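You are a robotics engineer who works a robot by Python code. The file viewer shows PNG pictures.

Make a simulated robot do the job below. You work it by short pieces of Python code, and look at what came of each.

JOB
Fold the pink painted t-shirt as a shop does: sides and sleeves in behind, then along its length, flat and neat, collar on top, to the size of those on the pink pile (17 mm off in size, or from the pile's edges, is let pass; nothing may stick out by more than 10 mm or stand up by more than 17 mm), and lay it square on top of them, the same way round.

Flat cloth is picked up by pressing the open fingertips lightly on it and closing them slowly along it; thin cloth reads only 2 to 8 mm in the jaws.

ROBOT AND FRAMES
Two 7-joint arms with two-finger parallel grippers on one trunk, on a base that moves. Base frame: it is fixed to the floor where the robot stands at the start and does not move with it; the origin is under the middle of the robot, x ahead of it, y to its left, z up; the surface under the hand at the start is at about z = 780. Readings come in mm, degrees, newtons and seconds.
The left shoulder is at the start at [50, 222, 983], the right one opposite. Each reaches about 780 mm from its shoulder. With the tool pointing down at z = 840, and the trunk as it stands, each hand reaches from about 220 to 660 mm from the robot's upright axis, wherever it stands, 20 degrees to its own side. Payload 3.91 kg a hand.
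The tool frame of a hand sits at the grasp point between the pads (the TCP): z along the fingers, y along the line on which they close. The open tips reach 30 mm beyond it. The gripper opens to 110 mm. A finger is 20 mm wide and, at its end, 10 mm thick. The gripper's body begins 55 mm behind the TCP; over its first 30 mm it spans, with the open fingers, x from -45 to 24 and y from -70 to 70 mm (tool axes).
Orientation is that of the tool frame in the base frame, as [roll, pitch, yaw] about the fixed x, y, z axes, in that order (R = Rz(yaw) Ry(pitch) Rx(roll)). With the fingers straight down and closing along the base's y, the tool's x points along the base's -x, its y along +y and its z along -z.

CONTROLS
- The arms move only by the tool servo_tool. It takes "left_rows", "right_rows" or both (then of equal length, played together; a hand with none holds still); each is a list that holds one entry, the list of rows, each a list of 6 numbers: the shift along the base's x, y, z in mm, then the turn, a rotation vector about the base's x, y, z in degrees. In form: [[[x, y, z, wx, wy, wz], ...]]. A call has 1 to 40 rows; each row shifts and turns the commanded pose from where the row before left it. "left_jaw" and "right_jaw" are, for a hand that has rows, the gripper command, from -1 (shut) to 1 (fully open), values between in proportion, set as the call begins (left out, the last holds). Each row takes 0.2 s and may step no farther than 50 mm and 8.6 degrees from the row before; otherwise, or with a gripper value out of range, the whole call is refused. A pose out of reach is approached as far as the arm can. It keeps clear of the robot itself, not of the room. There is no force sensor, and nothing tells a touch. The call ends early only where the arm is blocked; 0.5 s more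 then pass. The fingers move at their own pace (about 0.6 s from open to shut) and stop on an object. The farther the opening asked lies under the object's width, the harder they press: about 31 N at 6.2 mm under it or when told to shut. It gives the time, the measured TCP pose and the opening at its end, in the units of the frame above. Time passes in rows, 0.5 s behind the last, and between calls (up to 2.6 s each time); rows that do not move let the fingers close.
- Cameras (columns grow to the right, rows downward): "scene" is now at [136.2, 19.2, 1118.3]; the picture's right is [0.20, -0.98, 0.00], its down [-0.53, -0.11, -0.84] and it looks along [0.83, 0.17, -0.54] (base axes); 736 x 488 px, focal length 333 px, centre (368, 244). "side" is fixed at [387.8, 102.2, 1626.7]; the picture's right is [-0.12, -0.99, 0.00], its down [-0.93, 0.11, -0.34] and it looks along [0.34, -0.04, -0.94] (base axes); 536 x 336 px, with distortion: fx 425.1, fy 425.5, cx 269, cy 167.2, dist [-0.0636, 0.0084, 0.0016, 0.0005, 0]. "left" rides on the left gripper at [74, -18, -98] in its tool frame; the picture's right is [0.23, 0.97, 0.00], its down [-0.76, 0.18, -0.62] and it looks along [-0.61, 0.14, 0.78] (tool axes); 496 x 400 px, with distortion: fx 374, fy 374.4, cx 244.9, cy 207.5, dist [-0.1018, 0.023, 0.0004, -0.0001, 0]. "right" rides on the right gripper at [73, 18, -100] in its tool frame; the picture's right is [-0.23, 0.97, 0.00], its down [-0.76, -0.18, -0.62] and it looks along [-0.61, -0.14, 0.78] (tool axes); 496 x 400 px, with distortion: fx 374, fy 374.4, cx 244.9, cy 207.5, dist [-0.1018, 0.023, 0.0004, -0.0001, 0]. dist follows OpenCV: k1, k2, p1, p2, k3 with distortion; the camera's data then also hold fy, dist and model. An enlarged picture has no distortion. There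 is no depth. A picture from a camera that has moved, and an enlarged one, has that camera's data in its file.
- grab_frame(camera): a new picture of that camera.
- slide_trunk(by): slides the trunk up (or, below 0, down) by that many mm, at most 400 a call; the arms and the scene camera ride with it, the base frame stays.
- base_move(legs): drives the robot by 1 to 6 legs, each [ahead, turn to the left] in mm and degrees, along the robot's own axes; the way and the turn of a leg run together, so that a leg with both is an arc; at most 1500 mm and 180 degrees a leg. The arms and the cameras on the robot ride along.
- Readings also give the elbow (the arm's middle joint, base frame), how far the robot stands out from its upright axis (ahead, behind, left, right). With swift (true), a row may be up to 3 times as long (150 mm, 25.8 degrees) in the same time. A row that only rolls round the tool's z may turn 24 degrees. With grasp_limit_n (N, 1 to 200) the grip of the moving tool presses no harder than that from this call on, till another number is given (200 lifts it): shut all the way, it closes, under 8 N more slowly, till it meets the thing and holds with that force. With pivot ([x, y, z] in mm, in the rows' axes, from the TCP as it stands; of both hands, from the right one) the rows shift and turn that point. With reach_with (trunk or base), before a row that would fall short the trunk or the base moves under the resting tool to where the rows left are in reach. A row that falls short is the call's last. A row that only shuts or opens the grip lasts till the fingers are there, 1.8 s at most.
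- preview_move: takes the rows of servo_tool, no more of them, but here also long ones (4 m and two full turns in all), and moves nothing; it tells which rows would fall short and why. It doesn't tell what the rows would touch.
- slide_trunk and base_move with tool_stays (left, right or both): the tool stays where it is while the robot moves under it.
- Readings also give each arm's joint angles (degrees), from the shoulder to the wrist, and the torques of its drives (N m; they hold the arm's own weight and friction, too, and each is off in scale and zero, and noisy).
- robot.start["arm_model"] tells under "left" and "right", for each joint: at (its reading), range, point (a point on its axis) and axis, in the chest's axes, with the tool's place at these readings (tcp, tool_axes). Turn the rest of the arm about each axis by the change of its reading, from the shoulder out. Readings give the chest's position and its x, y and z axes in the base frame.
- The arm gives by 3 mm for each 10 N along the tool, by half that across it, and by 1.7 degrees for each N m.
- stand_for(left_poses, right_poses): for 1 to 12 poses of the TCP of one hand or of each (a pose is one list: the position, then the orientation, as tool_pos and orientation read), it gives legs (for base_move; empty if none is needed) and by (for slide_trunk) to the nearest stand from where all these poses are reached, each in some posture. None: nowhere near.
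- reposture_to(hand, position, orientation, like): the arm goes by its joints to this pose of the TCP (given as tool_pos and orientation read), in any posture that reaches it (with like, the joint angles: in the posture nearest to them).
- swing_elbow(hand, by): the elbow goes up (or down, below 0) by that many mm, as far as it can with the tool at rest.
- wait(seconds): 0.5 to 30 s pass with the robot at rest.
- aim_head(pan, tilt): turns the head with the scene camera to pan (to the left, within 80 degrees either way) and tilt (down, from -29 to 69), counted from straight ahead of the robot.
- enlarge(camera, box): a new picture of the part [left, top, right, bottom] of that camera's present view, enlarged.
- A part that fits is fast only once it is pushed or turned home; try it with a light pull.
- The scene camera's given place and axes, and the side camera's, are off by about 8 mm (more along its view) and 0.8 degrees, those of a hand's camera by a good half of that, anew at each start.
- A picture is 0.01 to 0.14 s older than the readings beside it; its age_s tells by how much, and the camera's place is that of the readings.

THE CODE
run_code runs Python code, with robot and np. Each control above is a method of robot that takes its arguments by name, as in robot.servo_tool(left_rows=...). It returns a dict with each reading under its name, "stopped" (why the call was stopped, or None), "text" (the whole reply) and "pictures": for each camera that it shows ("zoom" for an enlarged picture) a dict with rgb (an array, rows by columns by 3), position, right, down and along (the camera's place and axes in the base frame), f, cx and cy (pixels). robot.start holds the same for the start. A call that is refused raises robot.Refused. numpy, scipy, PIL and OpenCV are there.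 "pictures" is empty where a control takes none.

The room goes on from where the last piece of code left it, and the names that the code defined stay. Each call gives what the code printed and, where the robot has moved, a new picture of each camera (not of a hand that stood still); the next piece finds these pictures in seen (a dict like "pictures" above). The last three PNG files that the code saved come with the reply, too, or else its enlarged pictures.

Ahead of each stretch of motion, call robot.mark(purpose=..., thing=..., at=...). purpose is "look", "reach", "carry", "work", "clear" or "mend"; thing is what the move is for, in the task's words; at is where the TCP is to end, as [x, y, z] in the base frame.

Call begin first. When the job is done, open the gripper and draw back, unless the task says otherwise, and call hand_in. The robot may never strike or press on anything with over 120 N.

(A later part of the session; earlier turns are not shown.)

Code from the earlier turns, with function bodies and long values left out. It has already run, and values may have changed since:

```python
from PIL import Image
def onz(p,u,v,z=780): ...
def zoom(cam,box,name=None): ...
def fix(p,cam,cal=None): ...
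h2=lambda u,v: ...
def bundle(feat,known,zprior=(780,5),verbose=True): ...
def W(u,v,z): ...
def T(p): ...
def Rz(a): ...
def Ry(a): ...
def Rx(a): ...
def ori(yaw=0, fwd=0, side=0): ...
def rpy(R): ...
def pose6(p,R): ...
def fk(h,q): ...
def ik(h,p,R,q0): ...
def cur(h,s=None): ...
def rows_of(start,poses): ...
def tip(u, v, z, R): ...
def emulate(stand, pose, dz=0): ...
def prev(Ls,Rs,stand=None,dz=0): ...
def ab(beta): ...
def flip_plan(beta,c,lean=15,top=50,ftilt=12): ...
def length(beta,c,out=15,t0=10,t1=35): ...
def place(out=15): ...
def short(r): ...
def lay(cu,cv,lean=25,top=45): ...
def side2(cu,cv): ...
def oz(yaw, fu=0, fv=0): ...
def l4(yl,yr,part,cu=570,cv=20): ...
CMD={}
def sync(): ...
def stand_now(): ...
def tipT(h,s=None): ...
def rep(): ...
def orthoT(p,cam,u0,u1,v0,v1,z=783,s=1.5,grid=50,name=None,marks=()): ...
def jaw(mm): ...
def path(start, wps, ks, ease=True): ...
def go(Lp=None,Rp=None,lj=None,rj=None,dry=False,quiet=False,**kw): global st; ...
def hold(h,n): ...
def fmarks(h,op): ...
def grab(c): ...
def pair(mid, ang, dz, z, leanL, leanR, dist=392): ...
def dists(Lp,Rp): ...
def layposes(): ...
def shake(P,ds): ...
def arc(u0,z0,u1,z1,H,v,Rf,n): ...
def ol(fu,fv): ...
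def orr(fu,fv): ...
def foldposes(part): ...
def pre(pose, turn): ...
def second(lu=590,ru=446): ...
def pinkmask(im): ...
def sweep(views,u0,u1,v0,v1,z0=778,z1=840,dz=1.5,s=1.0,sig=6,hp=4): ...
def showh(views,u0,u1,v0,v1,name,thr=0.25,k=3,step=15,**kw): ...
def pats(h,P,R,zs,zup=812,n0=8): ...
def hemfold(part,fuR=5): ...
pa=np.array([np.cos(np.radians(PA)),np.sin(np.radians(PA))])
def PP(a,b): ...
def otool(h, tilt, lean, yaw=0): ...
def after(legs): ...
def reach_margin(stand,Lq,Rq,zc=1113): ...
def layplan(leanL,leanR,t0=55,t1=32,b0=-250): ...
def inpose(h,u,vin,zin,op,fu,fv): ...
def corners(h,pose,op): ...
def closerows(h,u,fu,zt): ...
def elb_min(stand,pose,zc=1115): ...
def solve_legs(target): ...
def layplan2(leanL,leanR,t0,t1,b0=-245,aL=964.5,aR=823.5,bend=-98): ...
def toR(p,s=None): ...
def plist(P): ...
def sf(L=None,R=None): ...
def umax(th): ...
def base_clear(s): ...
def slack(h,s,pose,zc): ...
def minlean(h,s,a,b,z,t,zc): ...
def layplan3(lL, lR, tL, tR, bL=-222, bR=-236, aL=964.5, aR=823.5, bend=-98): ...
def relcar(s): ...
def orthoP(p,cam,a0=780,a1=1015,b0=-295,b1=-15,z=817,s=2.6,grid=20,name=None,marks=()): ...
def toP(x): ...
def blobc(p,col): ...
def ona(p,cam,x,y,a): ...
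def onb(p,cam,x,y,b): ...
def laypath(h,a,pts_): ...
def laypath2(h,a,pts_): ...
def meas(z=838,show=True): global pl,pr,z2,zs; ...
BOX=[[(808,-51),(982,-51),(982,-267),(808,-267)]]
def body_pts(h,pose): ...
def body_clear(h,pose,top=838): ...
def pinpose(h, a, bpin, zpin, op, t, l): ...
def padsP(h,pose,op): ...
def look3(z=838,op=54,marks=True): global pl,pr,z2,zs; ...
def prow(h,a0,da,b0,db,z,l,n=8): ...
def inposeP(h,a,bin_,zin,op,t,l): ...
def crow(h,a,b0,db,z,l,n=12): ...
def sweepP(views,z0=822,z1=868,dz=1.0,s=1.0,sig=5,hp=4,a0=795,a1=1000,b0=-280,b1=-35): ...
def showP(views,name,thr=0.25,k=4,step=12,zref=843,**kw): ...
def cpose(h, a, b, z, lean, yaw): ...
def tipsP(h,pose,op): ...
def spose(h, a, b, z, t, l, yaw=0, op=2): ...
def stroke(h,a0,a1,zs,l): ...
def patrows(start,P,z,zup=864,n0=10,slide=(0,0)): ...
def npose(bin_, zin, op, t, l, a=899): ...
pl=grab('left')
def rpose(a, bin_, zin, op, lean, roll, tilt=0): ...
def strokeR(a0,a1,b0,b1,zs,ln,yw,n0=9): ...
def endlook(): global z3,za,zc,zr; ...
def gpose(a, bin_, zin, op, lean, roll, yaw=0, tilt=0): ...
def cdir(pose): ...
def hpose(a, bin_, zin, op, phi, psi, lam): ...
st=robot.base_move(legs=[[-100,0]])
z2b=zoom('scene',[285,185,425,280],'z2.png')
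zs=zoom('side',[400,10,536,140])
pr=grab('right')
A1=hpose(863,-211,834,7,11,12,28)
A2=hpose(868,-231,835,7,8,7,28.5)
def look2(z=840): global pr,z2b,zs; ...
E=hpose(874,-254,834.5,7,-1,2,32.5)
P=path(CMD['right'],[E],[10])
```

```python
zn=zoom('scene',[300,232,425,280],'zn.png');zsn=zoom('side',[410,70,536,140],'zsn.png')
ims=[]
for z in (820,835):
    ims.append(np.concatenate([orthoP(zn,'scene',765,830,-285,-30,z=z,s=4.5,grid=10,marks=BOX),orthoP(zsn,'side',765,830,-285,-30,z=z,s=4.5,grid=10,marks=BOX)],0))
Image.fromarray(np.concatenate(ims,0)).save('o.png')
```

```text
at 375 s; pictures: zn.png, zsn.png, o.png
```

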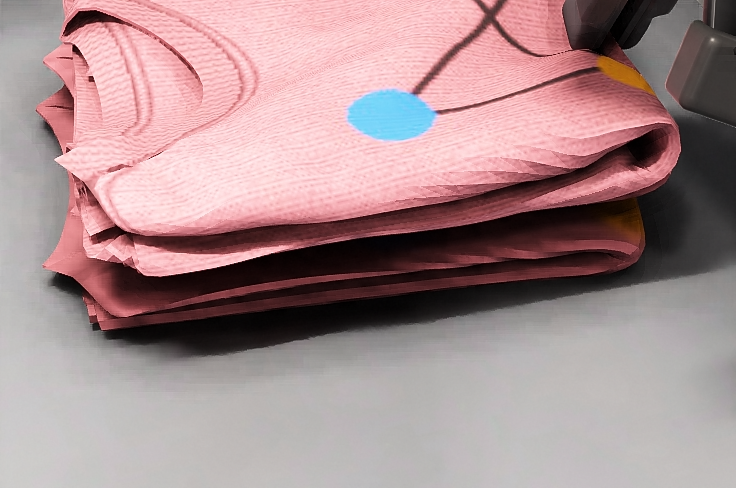

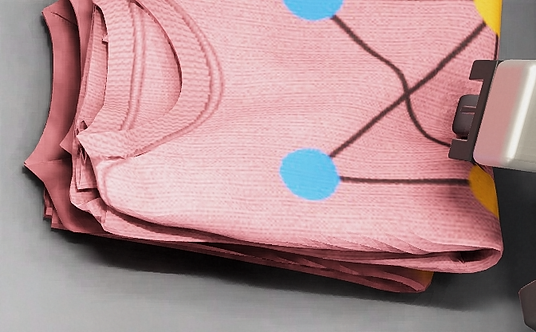

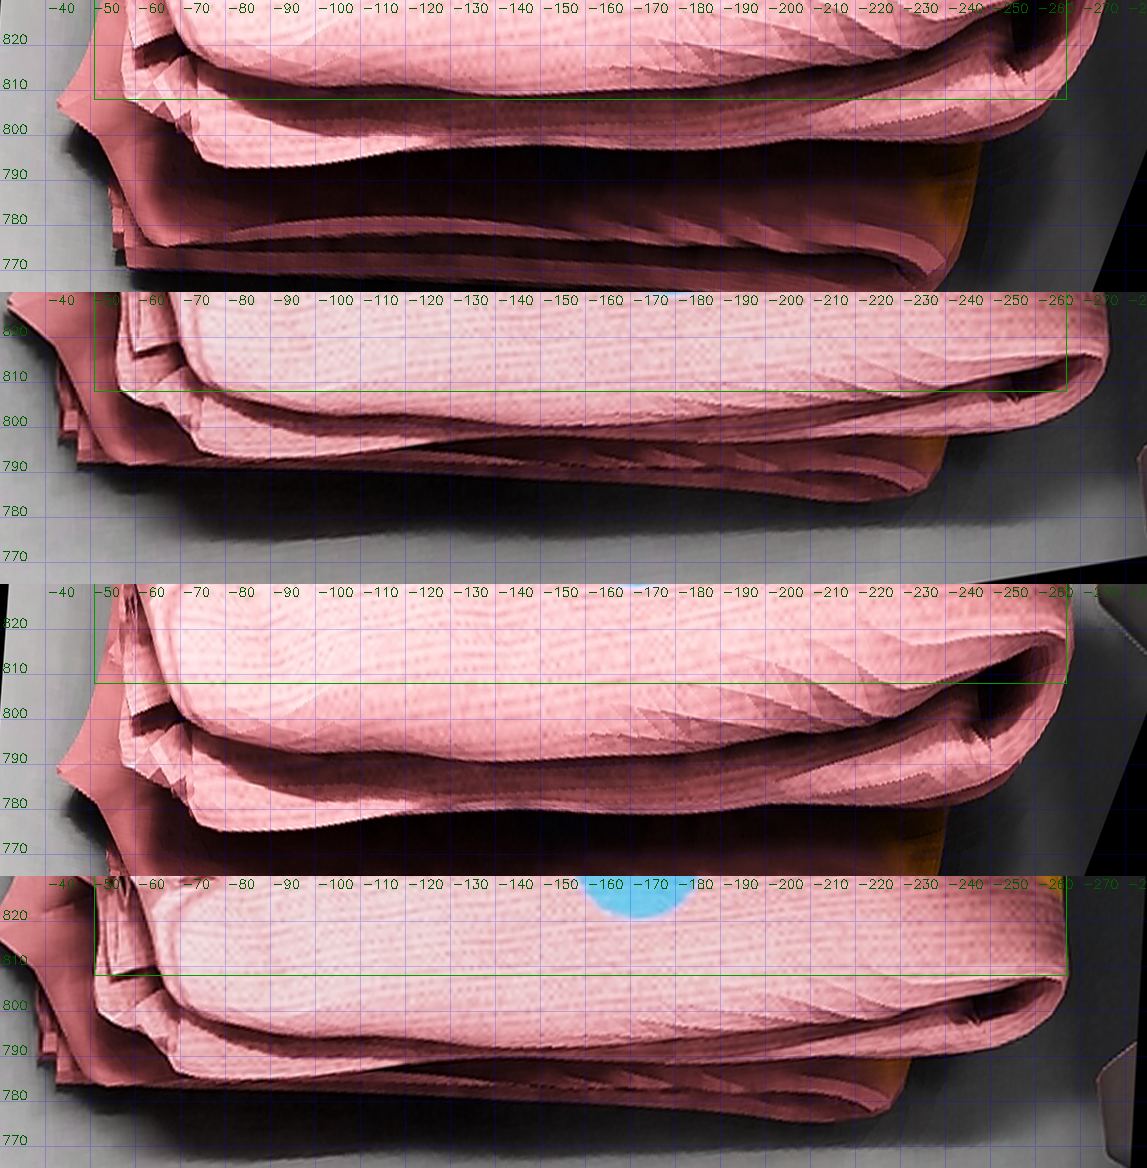

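```python
E2=hpose(885.5,-253,833,7,0,2,35)
P=path(CMD['right'],[E2],[6])
print([elb_min(stand_now(),p) for p in P]);print(body_clear('right',E2,850))
robot.mark(purpose='mend',thing='pink t-shirt: centre its fold end on the pile',at=[float(x) for x in E2[0].round()])
go(Rp=P)
look2()
```

```text
[(-358, 579), (-356, 579), (-353, 580), (-350, 581), (-347, 582), (-345, 582)]
pile 42 table 91 back 180 right 22
t 376.8 stopped None stand [157.3 -36.7 -12. ] chest z 1113.2
left tip [740.1 131.4 959.8] err [ 2.2 -0.6 -1.7] open 23.9 q [110.1, 59.8, -108.0, 95.9, -83.0, 64.3, 42.9] elbow [ 458.  385. 1164.]
right tip [ 853.8 -364.4  835.7] err [ 0.6 -0.9 -1.2] open 4.7 q [79.8, 4.8, -85.1, 15.1, -98.8, 46.4, -173.2] elbow [ 445. -326. 1062.]
scene blue [[937.5, -170.8, 845.0], [834.6, -172.1, 845.0]]
side blue [[940.4, -168.5, 845.0], [832.4, -171.2, 845.0]]
right blue [[933.5, -174.8, 845.0]]
at 377 s; pictures: scene, right, side, z2.png, o.png
```

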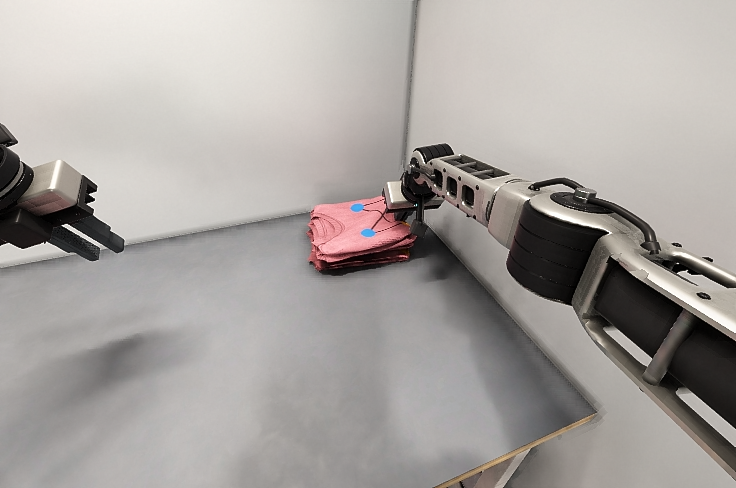

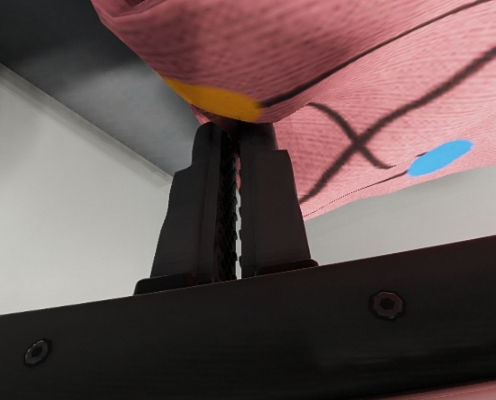

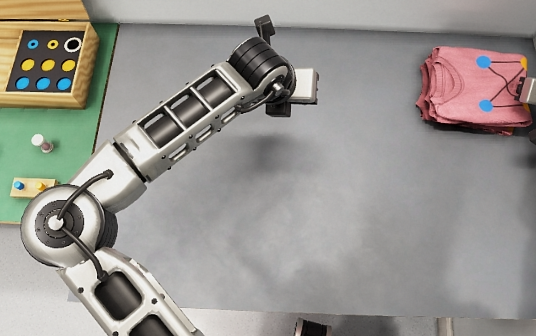

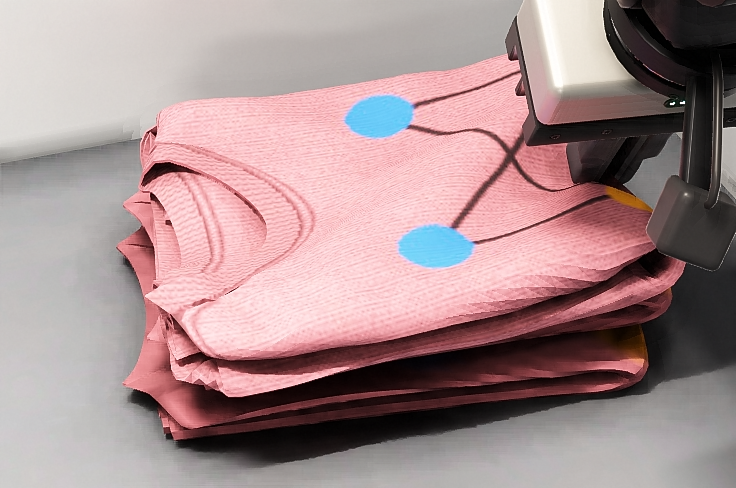

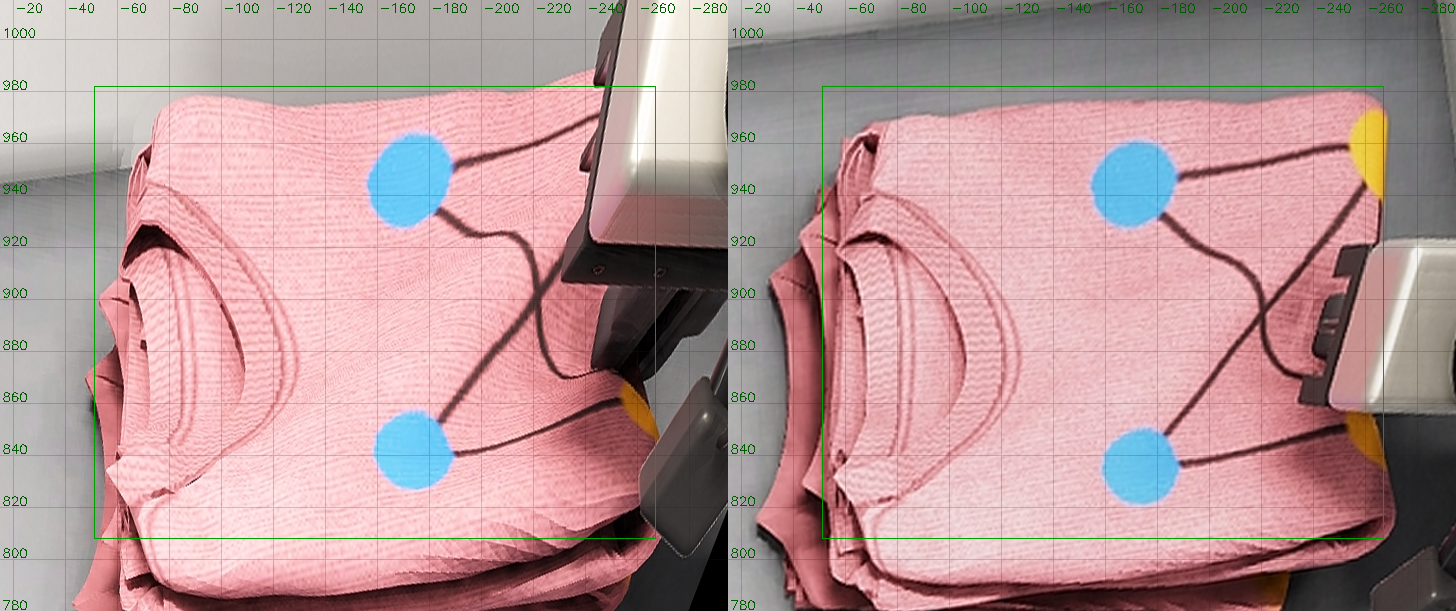

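```python
P=path(CMD['right'],[hpose(885.5,-254,833.5,18,1,0,35)],[3],ease=False);P+=[P[-1]]*2
P+=path(P[-1],[hpose(880,-255,850,18,3,-2,33),hpose(866,-254,885,18,8,-4,29)],[3,8],ease=False)
print([elb_min(stand_now(),p) for p in P]);print([body_clear('right',P[k],850) for k in (2,7,12)])
robot.mark(purpose='clear',thing='pink t-shirt',at=[float(x) for x in P[-1][0].round()])
go(Rp=P,rj=18)
look2()
```

```text
[(-345, 582), (-345, 582), (-345, 582), (-345, 582), (-345, 582), (-346, 581), (-347, 580), (-348, 580), (-348, 579), (-348, 579), (-348, 578), (-349, 577), (-349, 577)]
['pile 43 table 91 back 179 right 19', 'pile 60 table 112 back 178 right 23', 'pile 97 table 156 back 179 right 28']
t 379.7 stopped None stand [157.3 -36.7 -12. ] chest z 1113.4
left tip [740.1 131.6 959.7] err [ 2.3 -0.3 -1.8] open 23.9 q [110.0, 59.8, -108.1, 95.9, -83.1, 64.3, 42.9] elbow [ 458.  385. 1165.]
right tip [ 833.7 -369.   887.2] err [ 1.4 -1.3 -1.8] open 17.7 q [89.0, 6.9, -101.5, 25.1, -95.5, 58.8, -155.3] elbow [ 447. -337. 1104.]
scene blue [[937.5, -170.5, 845.0], [833.4, -171.8, 845.0]]
side blue [[940.6, -168.9, 845.0], [831.2, -171.4, 845.0]]
right blue [[937.0, -172.8, 845.0]]
at 380 s; pictures: scene, right, side, z2.png, o.png
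```

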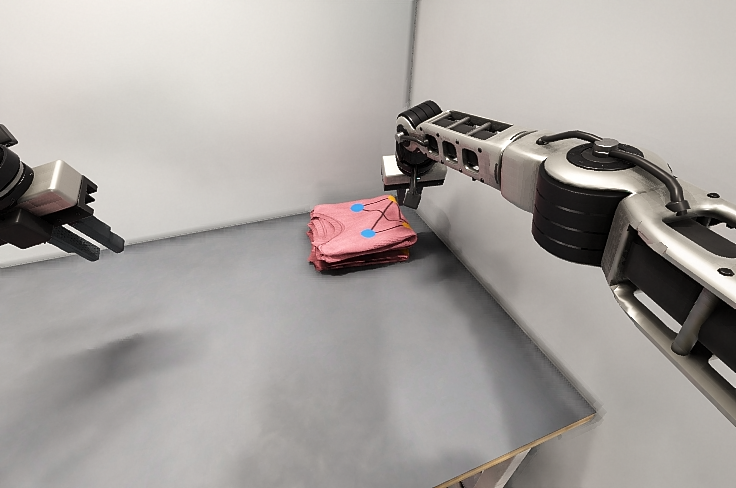

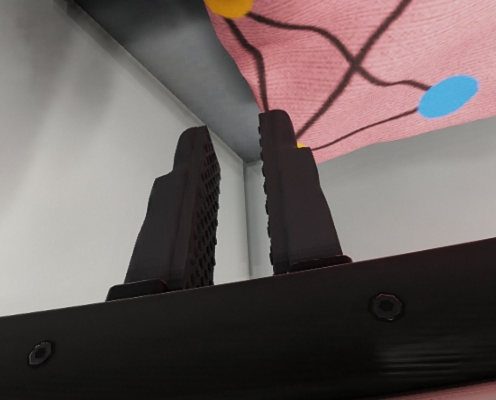

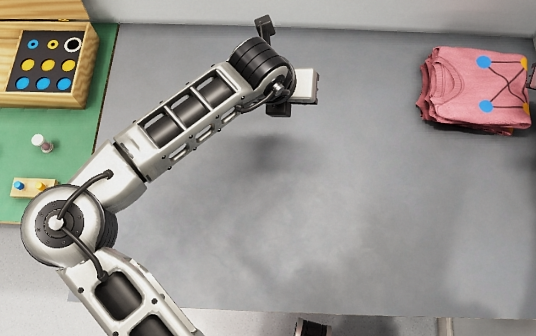

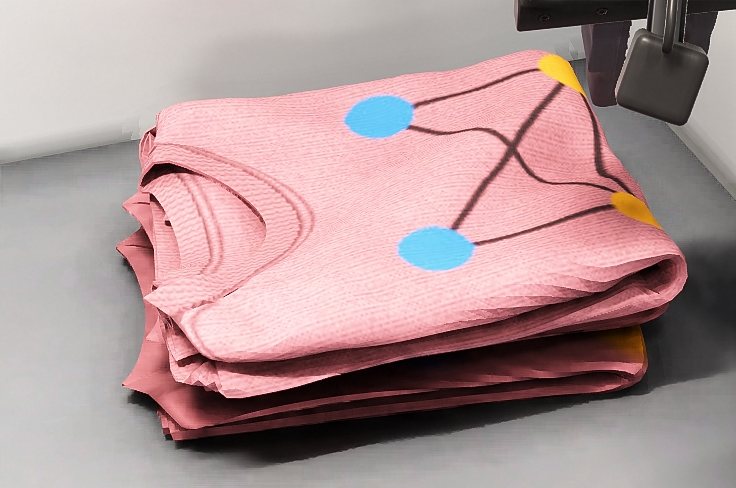

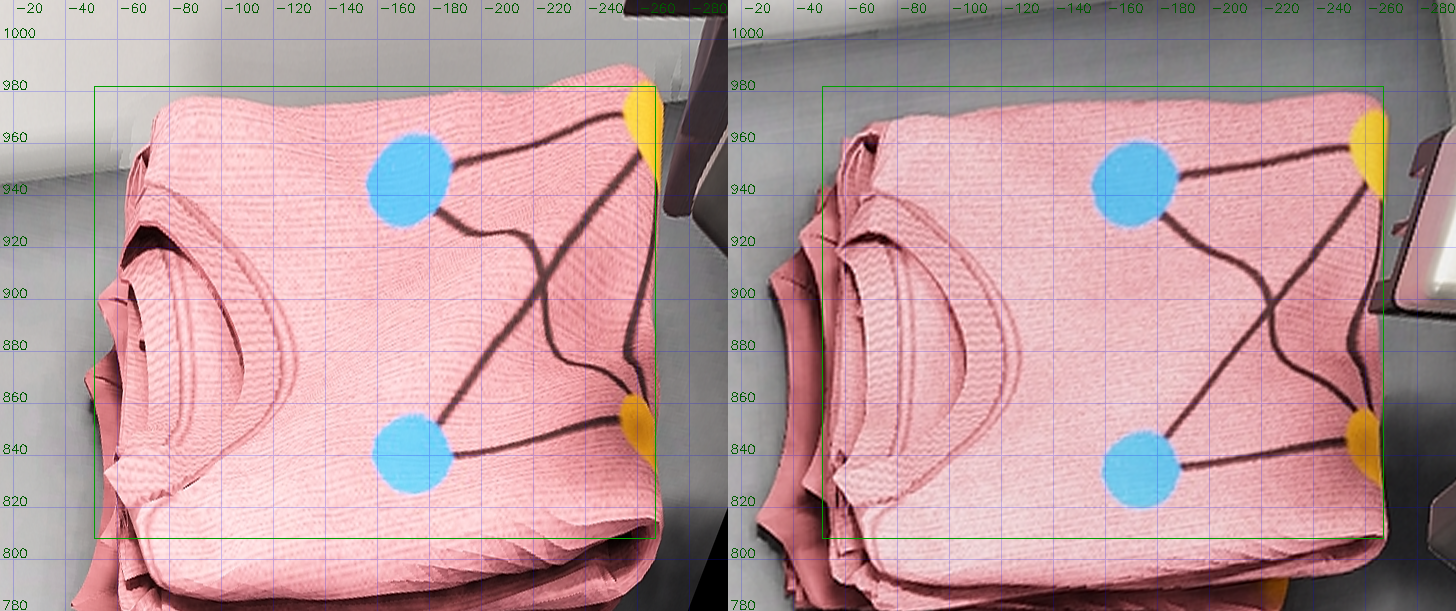

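```python
Z,C=showP([(zs,'side'),(z2b,'scene'),(pr,'right')],'h.png',z0=815,z1=880)
def vpose(a,b,z,lean,yaw=0):
    # (a,b,z): middle between the fingertips' leading (far) lower corners
    R=otool('right',0,lean,yaw);x=T(R[:,0]);x=x*np.sign(x[:2]@pa)
    return tip(*(np.array([*PP(a,b),z])-x*8),R)
for fw in (70,85,100):
    S=after([[fw,0]])
    print(fw,S.round(1),[(ln,elb_min(S,vpose(775,-112,860,ln)),elb_min(S,vpose(775,-112,815,ln)),elb_min(S,vpose(808,-112,815,ln))) for ln in (0,-5)])
    print('   pats',[elb_min(S,cpose('right',a,-250,832,ln,yw)) for a,ln,yw in ((964,45,-31),(937,39,-40),(908,34,-50),(835,30,-78))])
    print('   ',short(prev([],[vpose(775,-112,870,0),vpose(775,-112,815,0),vpose(808,-112,815,0)],S))[:200])
print(body_clear('right',vpose(808,-112,815,0),855))
```

```text
70 [225.8 -51.3 -12. ] [(0, (-370, 525), (-365, 530), (-327, 562)), (-5, (-351, 544), (-345, 548), (-287, 580))]
   pats [(-275, 592), (-271, 590), (-277, 586), (-334, 568)]
    OK
85 [240.4 -54.4 -12. ] [(0, (-384, 511), (-380, 516), (-348, 548)), (-5, (-368, 530), (-363, 534), (-322, 566))]
   pats [(-329, 577), (-329, 576), (-336, 572), (-360, 554)]
    OK
100 [255.1 -57.5 -12. ] [(0, (-397, 497), (-393, 502), (-366, 534)), (-5, (-383, 516), (-378, 521), (-345, 552))]
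   pats [(-361, 563), (-360, 561), (-363, 558), (-379, 540)]
    OK
pile 45 table 120 back 195 right 173
at 380 s; pictures: scene, side, h.png
```

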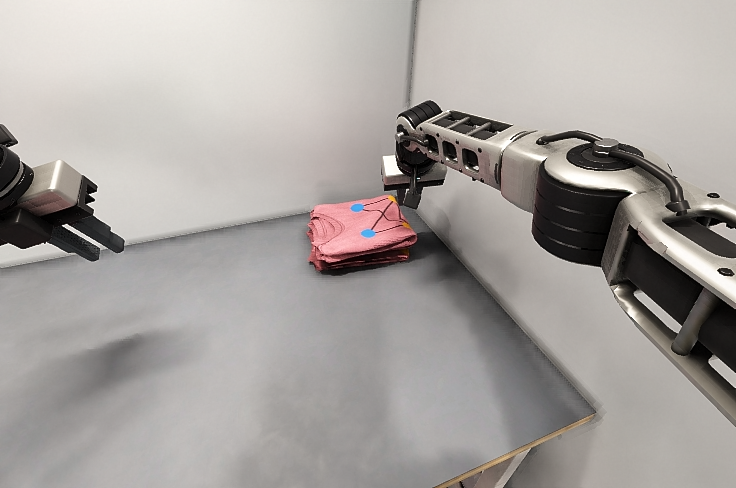

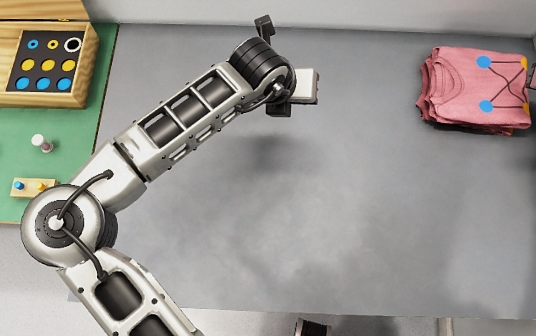

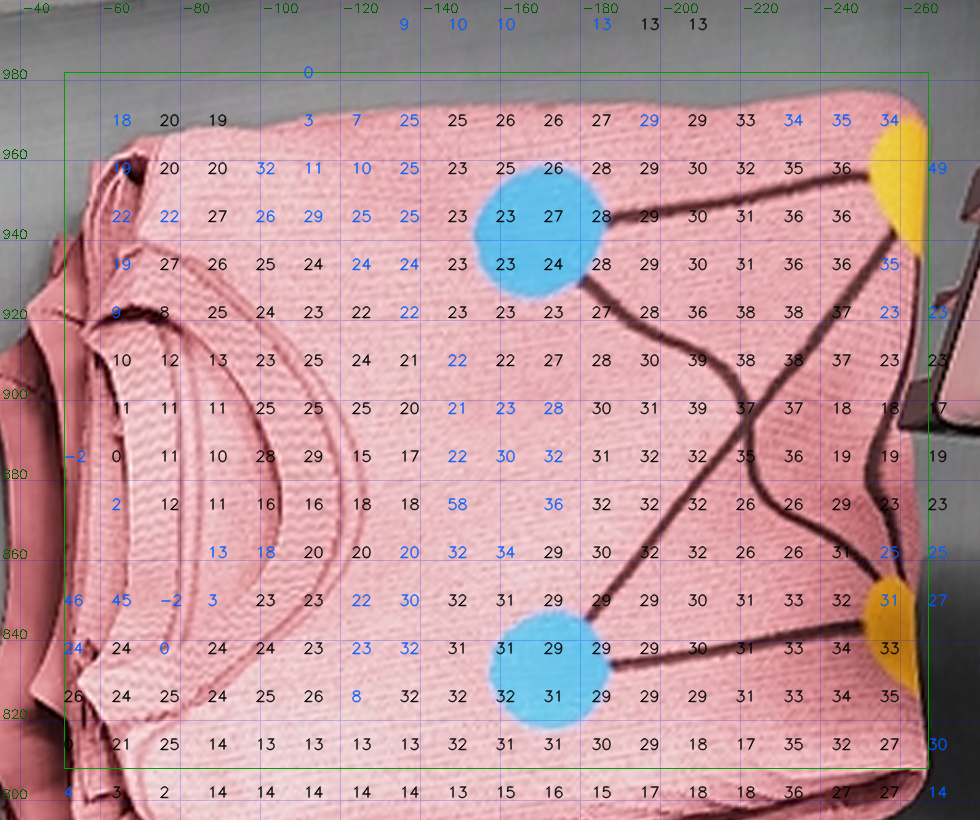

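```python
hd=np.radians(st['robot x, y, heading'][2]);dv=np.array([np.cos(hd),np.sin(hd),0])
V=vpose(770,-112,858,-2);V0=(V[0]-85*dv,V[1])
M=tip(755,-275,886,otool('right',0,12,-3))
P=path(CMD['right'],[M,V0],[7,14])
print([elb_min(stand_now(),p) for p in P]);print([toP(p[0]+p[1][:,2]*30).round().tolist() for p in P])
go(Rp=P,dry=True)
```

```text
[(-352, 575), (-355, 572), (-359, 568), (-362, 564), (-364, 560), (-366, 555), (-368, 550), (-368, 543), (-368, 537), (-368, 531), (-367, 525), (-366, 520), (-365, 517), (-364, 514)]
[[865.0, -257.0, 889.0], [856.0, -248.0, 889.0], [845.0, -237.0, 889.0], [832.0, -224.0, 888.0], [817.0, -211.0, 888.0], [800.0, -196.0, 887.0], [783.0, -181.0, 886.0], [765.0, -166.0, 884.0], [746.0, -152.0, 880.0], [729.0, -139.0, 875.0], [712.0, -128.0, 870.0], [698.0, -118.0, 865.0], [686.0, -110.0, 861.0], [677.0, -105.0, 858.0]]
right 14 max step 22.4 3.4
preview: OK
at 380 s; pictures: scene, side
```

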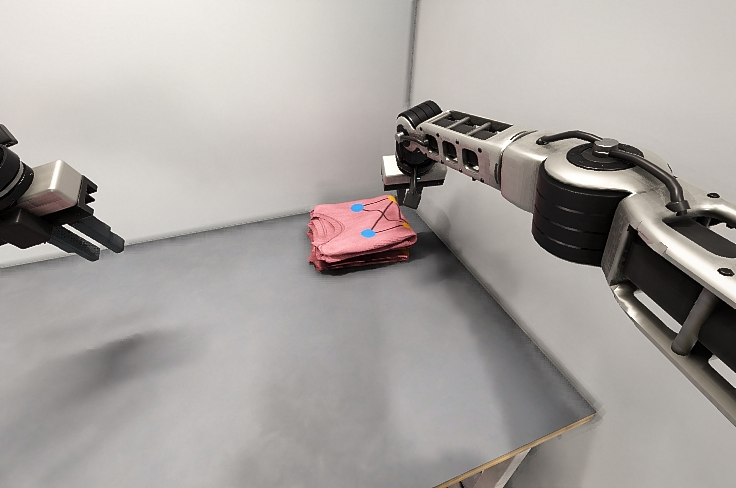

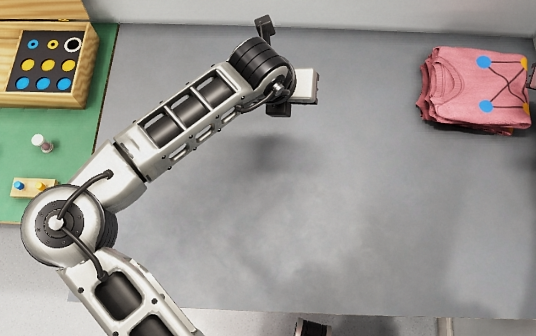

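```python
robot.mark(purpose='mend',thing='pink t-shirt: reach its near edge to square it',at=[float(x) for x in V[0].round()])
ok=go(Rp=P,rj=40)
if ok:
    st=robot.base_move(legs=[[85,0]]);sync();rep();print(stand_now(),st['stopped'])
    print(toP(cur('right')[0]+cur('right')[1][:,2]*30).round(1))
    zn=zoom('scene',[285,215,440,318],'zn.png');pr=grab('right')
    ims=[orthoP(zn,'scene',765,830,-285,-30,z=820,s=4.5,grid=10,marks=BOX),orthoP(pr,'right',765,830,-285,-30,z=820,s=4.5,grid=10,marks=BOX)]
    Image.fromarray(np.concatenate(ims,0)).save('o.png')
```

```text
t 382.9 stopped None stand [157.3 -36.7 -12. ] chest z 1113.5
left tip [740.2 131.5 959.7] err [ 2.3 -0.4 -1.8] open 23.9 q [110.0, 59.8, -108.1, 95.9, -83.1, 64.3, 42.9] elbow [ 458.  385. 1165.]
right tip [ 660.9 -187.7  856.3] err [ 1.5 -1.3 -2. ] open 39.7 q [90.6, 11.4, -99.0, 64.4, -84.0, 83.8, -132.5] elbow [ 440. -359. 1113.]
t 384.2 stopped None stand [237.1 -46.4 -11.9] chest z 1113.4
left tip [822.1 113.9 959.5] err [0. 0. 0.] open 23.9 q [110.0, 59.8, -108.1, 95.9, -83.1, 64.3, 42.9] elbow [ 540.  367. 1165.]
right tip [ 743.1 -205.6  856.1] err [0. 0. 0.] open 39.7 q [90.6, 11.3, -99.0, 64.3, -84.0, 83.9, -132.6] elbow [ 522. -376. 1113.]
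[237.06713308 -46.39422826 -11.9       ] None
[ 762.6 -113.5  856.1]
at 384 s; pictures: scene, right, left, side, zn.png, o.png
```

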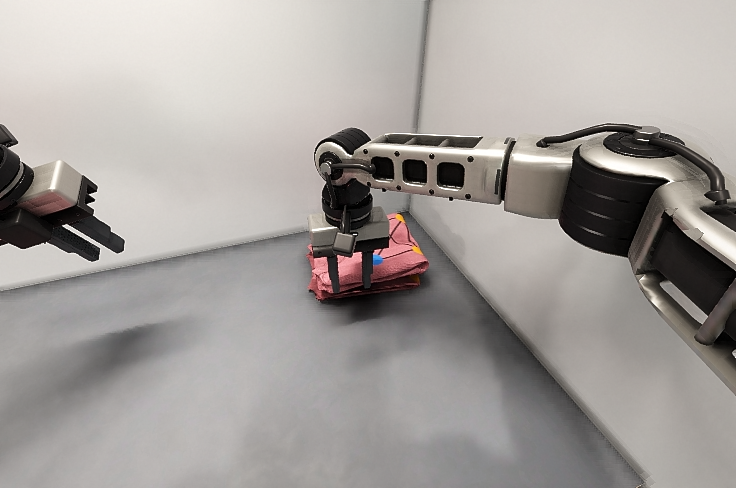

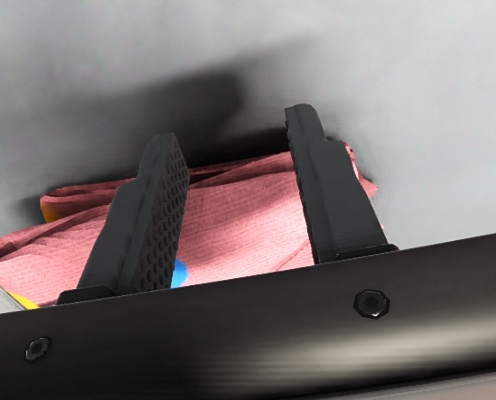

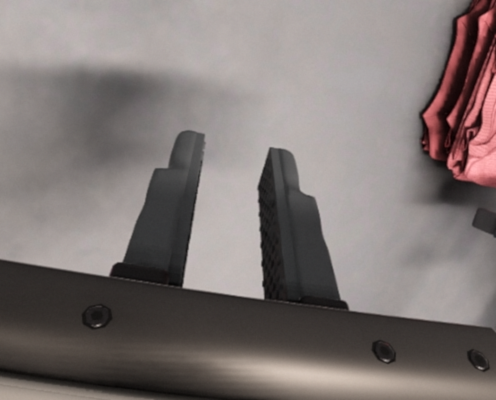

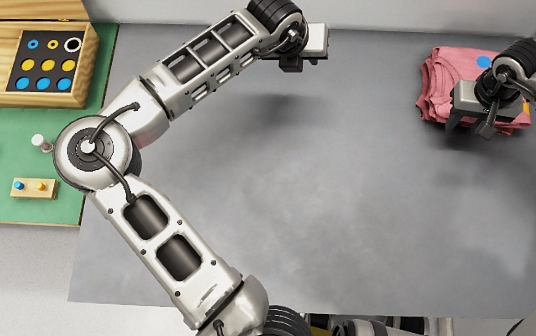

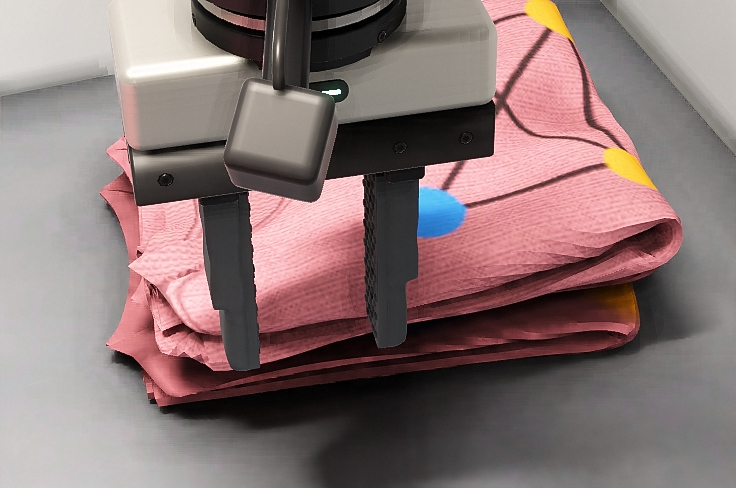

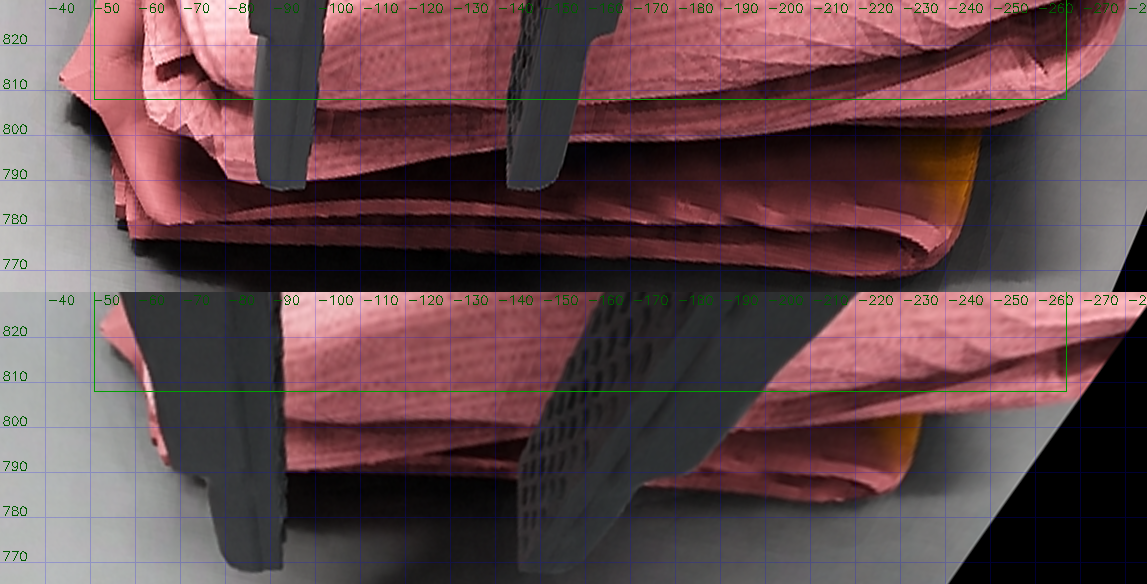

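```python
P=path(CMD['right'],[vpose(775,-113,826,-2),vpose(783,-113,815.5,-2)],[5,8],ease=False)
P+=path(P[-1],[vpose(803,-113,815.5,-2)],[9],ease=False)
print([elb_min(stand_now(),p)[0] for p in P],body_clear('right',P[-1],855))
robot.mark(purpose='mend',thing='pink t-shirt: nudge its near edge onto the pile',at=[float(x) for x in P[-1][0].round()])
go(Rp=P)
def look4():
    global zn,pr,zs,pl
    zn=zoom('scene',[290,200,440,310],'zn.png');pr=grab('right');zs=zoom('side',[400,10,536,140]);pl=grab('left')
    Image.fromarray(np.concatenate([orthoP(zn,'scene',z=835,marks=BOX),orthoP(zs,'side',z=838,marks=BOX)],1)).save('o.png')
    for nm,p in(('scene',zn),('side',zs),('right',pr)):
        print(nm,'blue',[toP(onz(fix(p,nm),*c,845)).round(1).tolist() for c in blobc(p,'b')])
look4()
```

```text
[-376, -375, -373, -372, -370, -368, -365, -362, -359, -357, -355, -353, -350, -348, -345, -343, -340] pile 44 table 119 back 197 right 172
t 388.0 stopped None stand [237.5 -46.5 -11.9] chest z 1113.5
left tip [822.3 113.8 959.8] err [ 0.2 -0.1  0.3] open 23.9 q [110.0, 59.8, -108.1, 95.9, -83.1, 64.3, 42.9] elbow [ 540.  367. 1165.]
right tip [ 774.7 -208.9  816.1] err [-0.4  0.1  0.3] open 39.7 q [85.5, 4.1, -99.7, 47.5, -85.2, 81.5, -141.7] elbow [ 531. -340. 1087.]
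scene blue [[834.8, -175.9, 845.0]]
side blue [[940.5, -156.4, 845.0]]
right blue []
at 388 s; pictures: scene, right, side, zn.png, o.png
```

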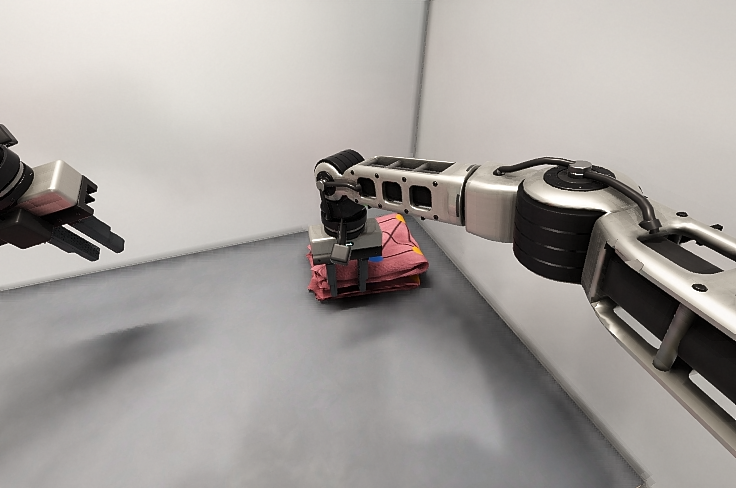

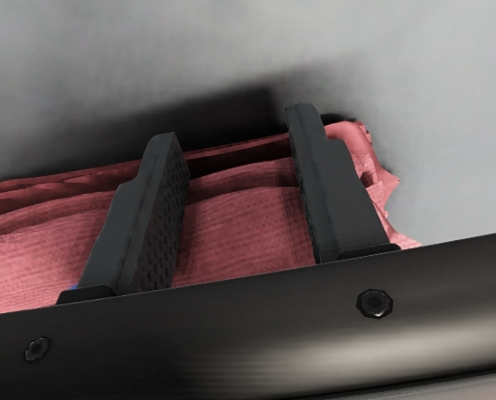

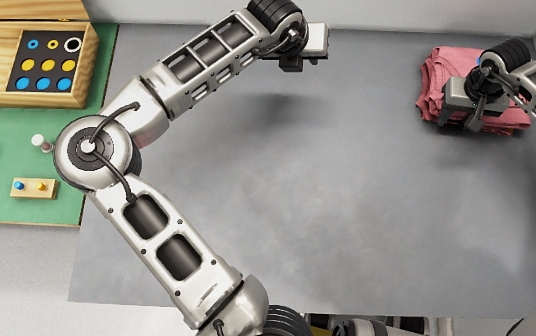

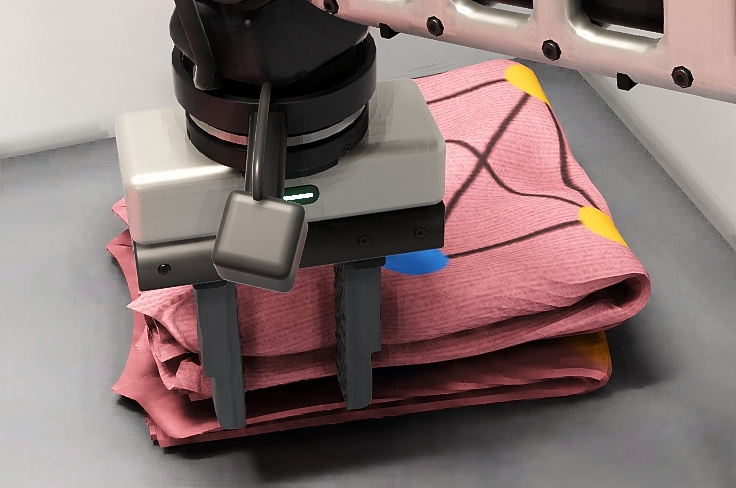

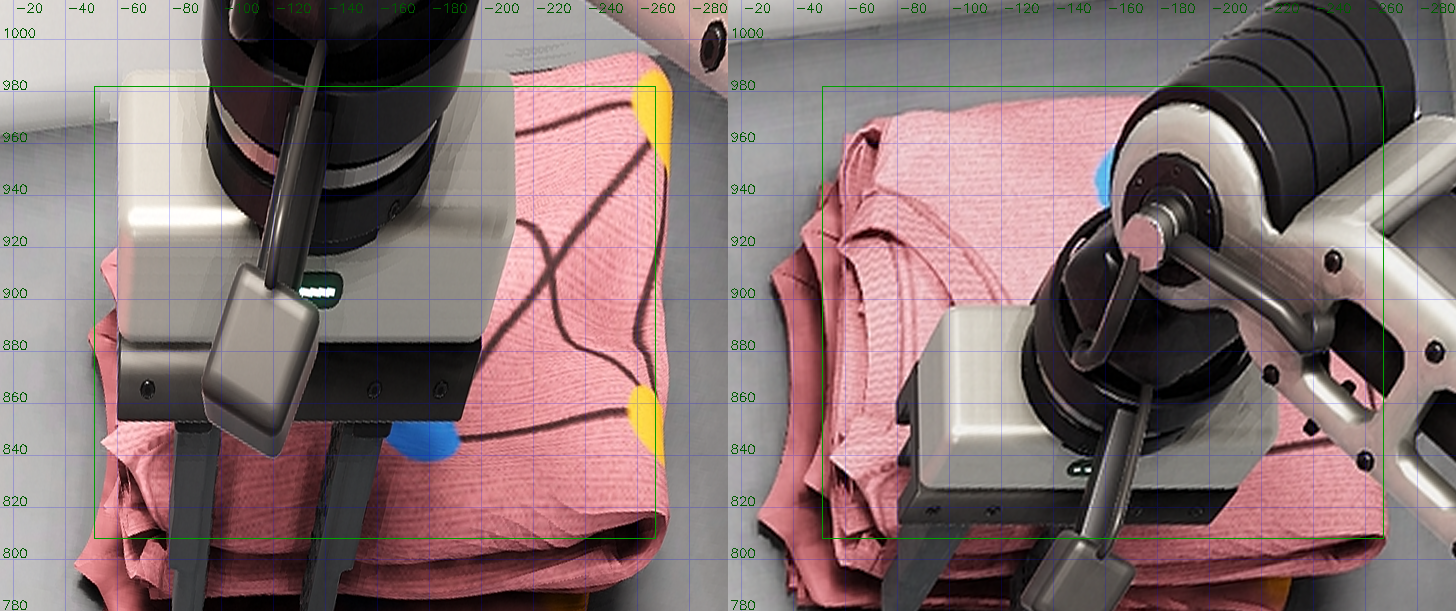

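```python
Hh=cpose('right',880,-105,920,22,-15)
P=path(CMD['right'],[vpose(794,-113,820,-2),vpose(794,-113,868,1,-2),Hh],[2,7,15],ease=False)
print([elb_min(stand_now(),p) for p in P])
robot.mark(purpose='mend',thing='pink t-shirt: reach its far shoulder',at=[float(x) for x in Hh[0].round()])
go(Rp=P,rj=30)
look4()
```

```text
[(-348, 545), (-352, 542), (-355, 539), (-359, 536), (-362, 532), (-365, 529), (-368, 527), (-373, 519), (-375, 516), (-373, 516), (-368, 520), (-361, 526), (-350, 534), (-336, 545), (-318, 557)]
t 391.5 stopped None stand [237.5 -46.5 -11.9] chest z 1113.5
left tip [822.3 113.8 959.8] err [ 0.2 -0.1  0.3] open 23.9 q [110.1, 59.8, -108.1, 95.9, -83.1, 64.3, 42.9] elbow [ 540.  367. 1165.]
right tip [ 865.8 -214.3  922.8] err [-1.  -0.3  0.2] open 30.7 q [95.8, 0.1, -100.6, 45.2, -97.0, 74.1, -122.8] elbow [ 535. -320. 1140.]
scene blue [[938.9, -171.4, 845.0], [834.3, -172.6, 845.0]]
side blue [[930.0, -174.1, 845.0], [832.2, -172.0, 845.0]]
right blue [[836.9, -177.3, 845.0], [937.1, -167.2, 845.0]]
at 392 s; pictures: scene, right, side, zn.png, o.png
```

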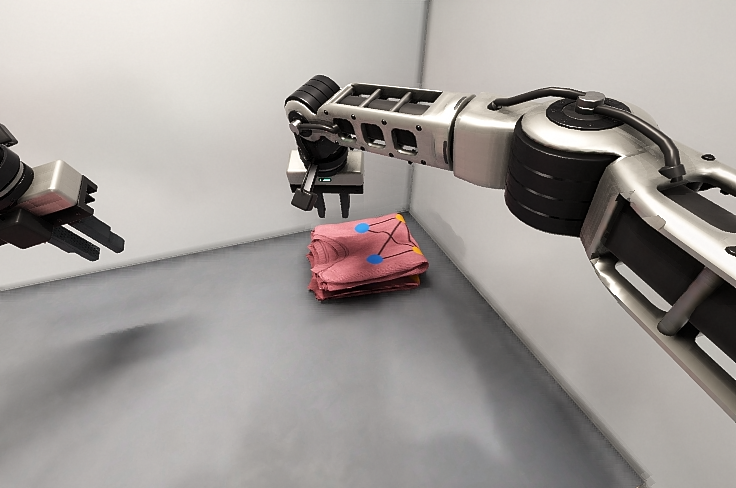

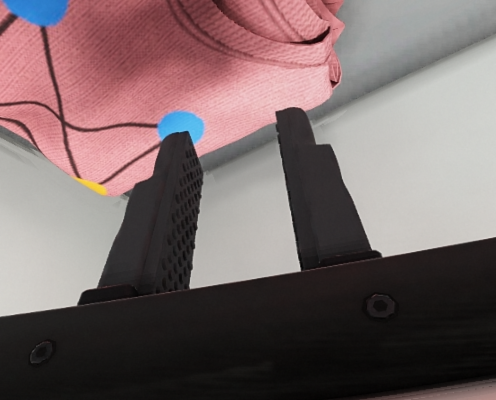

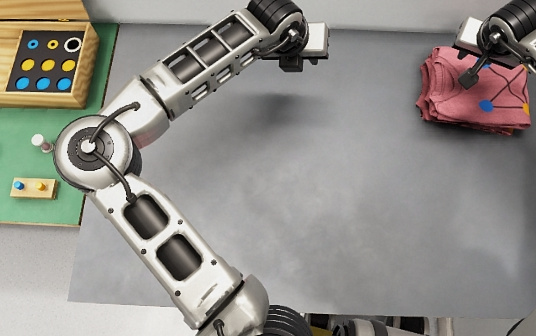

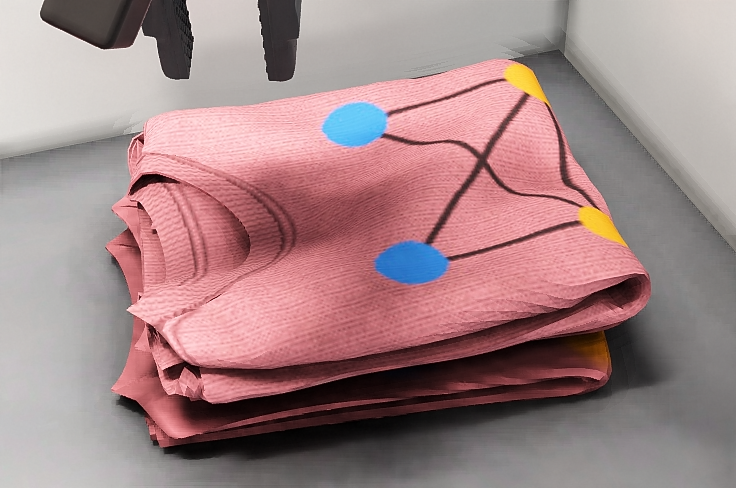

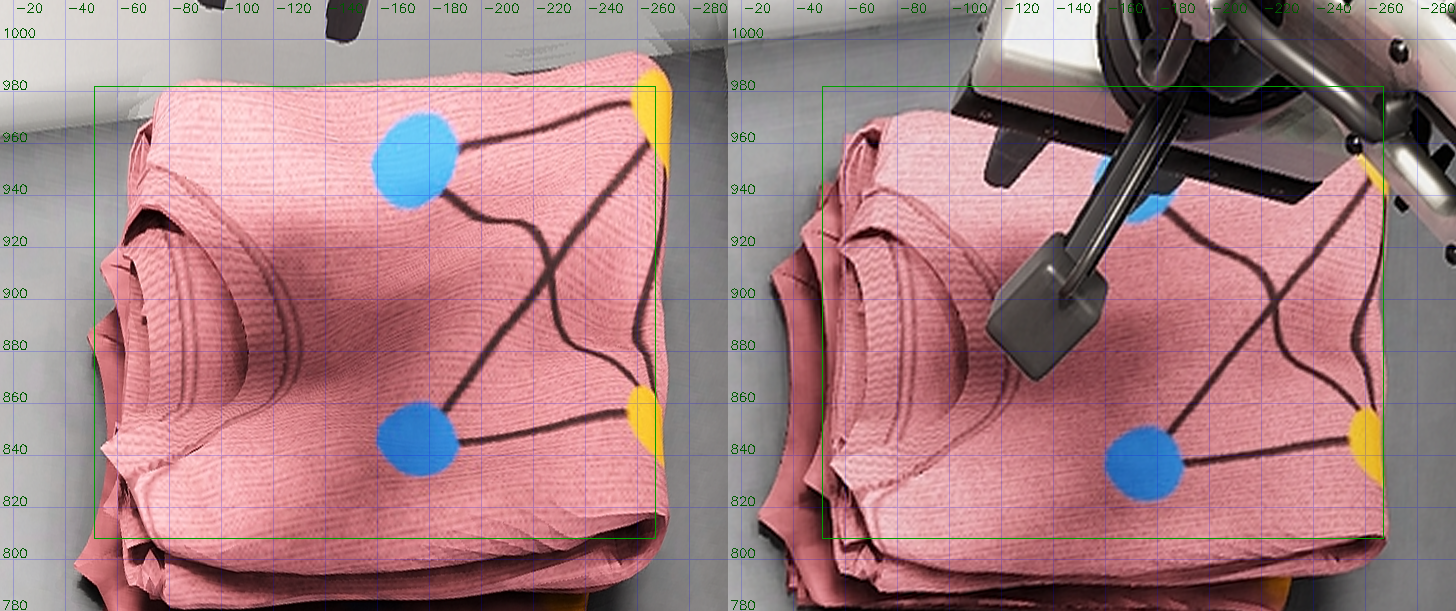

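```python
zn2=zoom('scene',[300,255,435,308]);zsn=zoom('side',[410,70,536,140])
ims=[]
for z in (820,835):
    ims.append(np.concatenate([orthoP(zn2,'scene',775,825,-285,-30,z=z,s=4.5,grid=10,marks=BOX),orthoP(zsn,'side',775,825,-285,-30,z=z,s=4.5,grid=10,marks=BOX)],0))
Image.fromarray(np.concatenate(ims,0)).save('o.png')
zc=zoom('scene',[298,218,372,308],'zc.png');zsc=zoom('side',[410,35,480,130])
Image.fromarray(np.concatenate([orthoP(p,c,785,995,-125,-25,z=828,s=4.2,grid=10,marks=BOX) for p,c in((zc,'scene'),(zsc,'side'),(pr,'right'))],1)).save('c.png')
```

```text
at 392 s; pictures: o.png, zc.png, c.png
```

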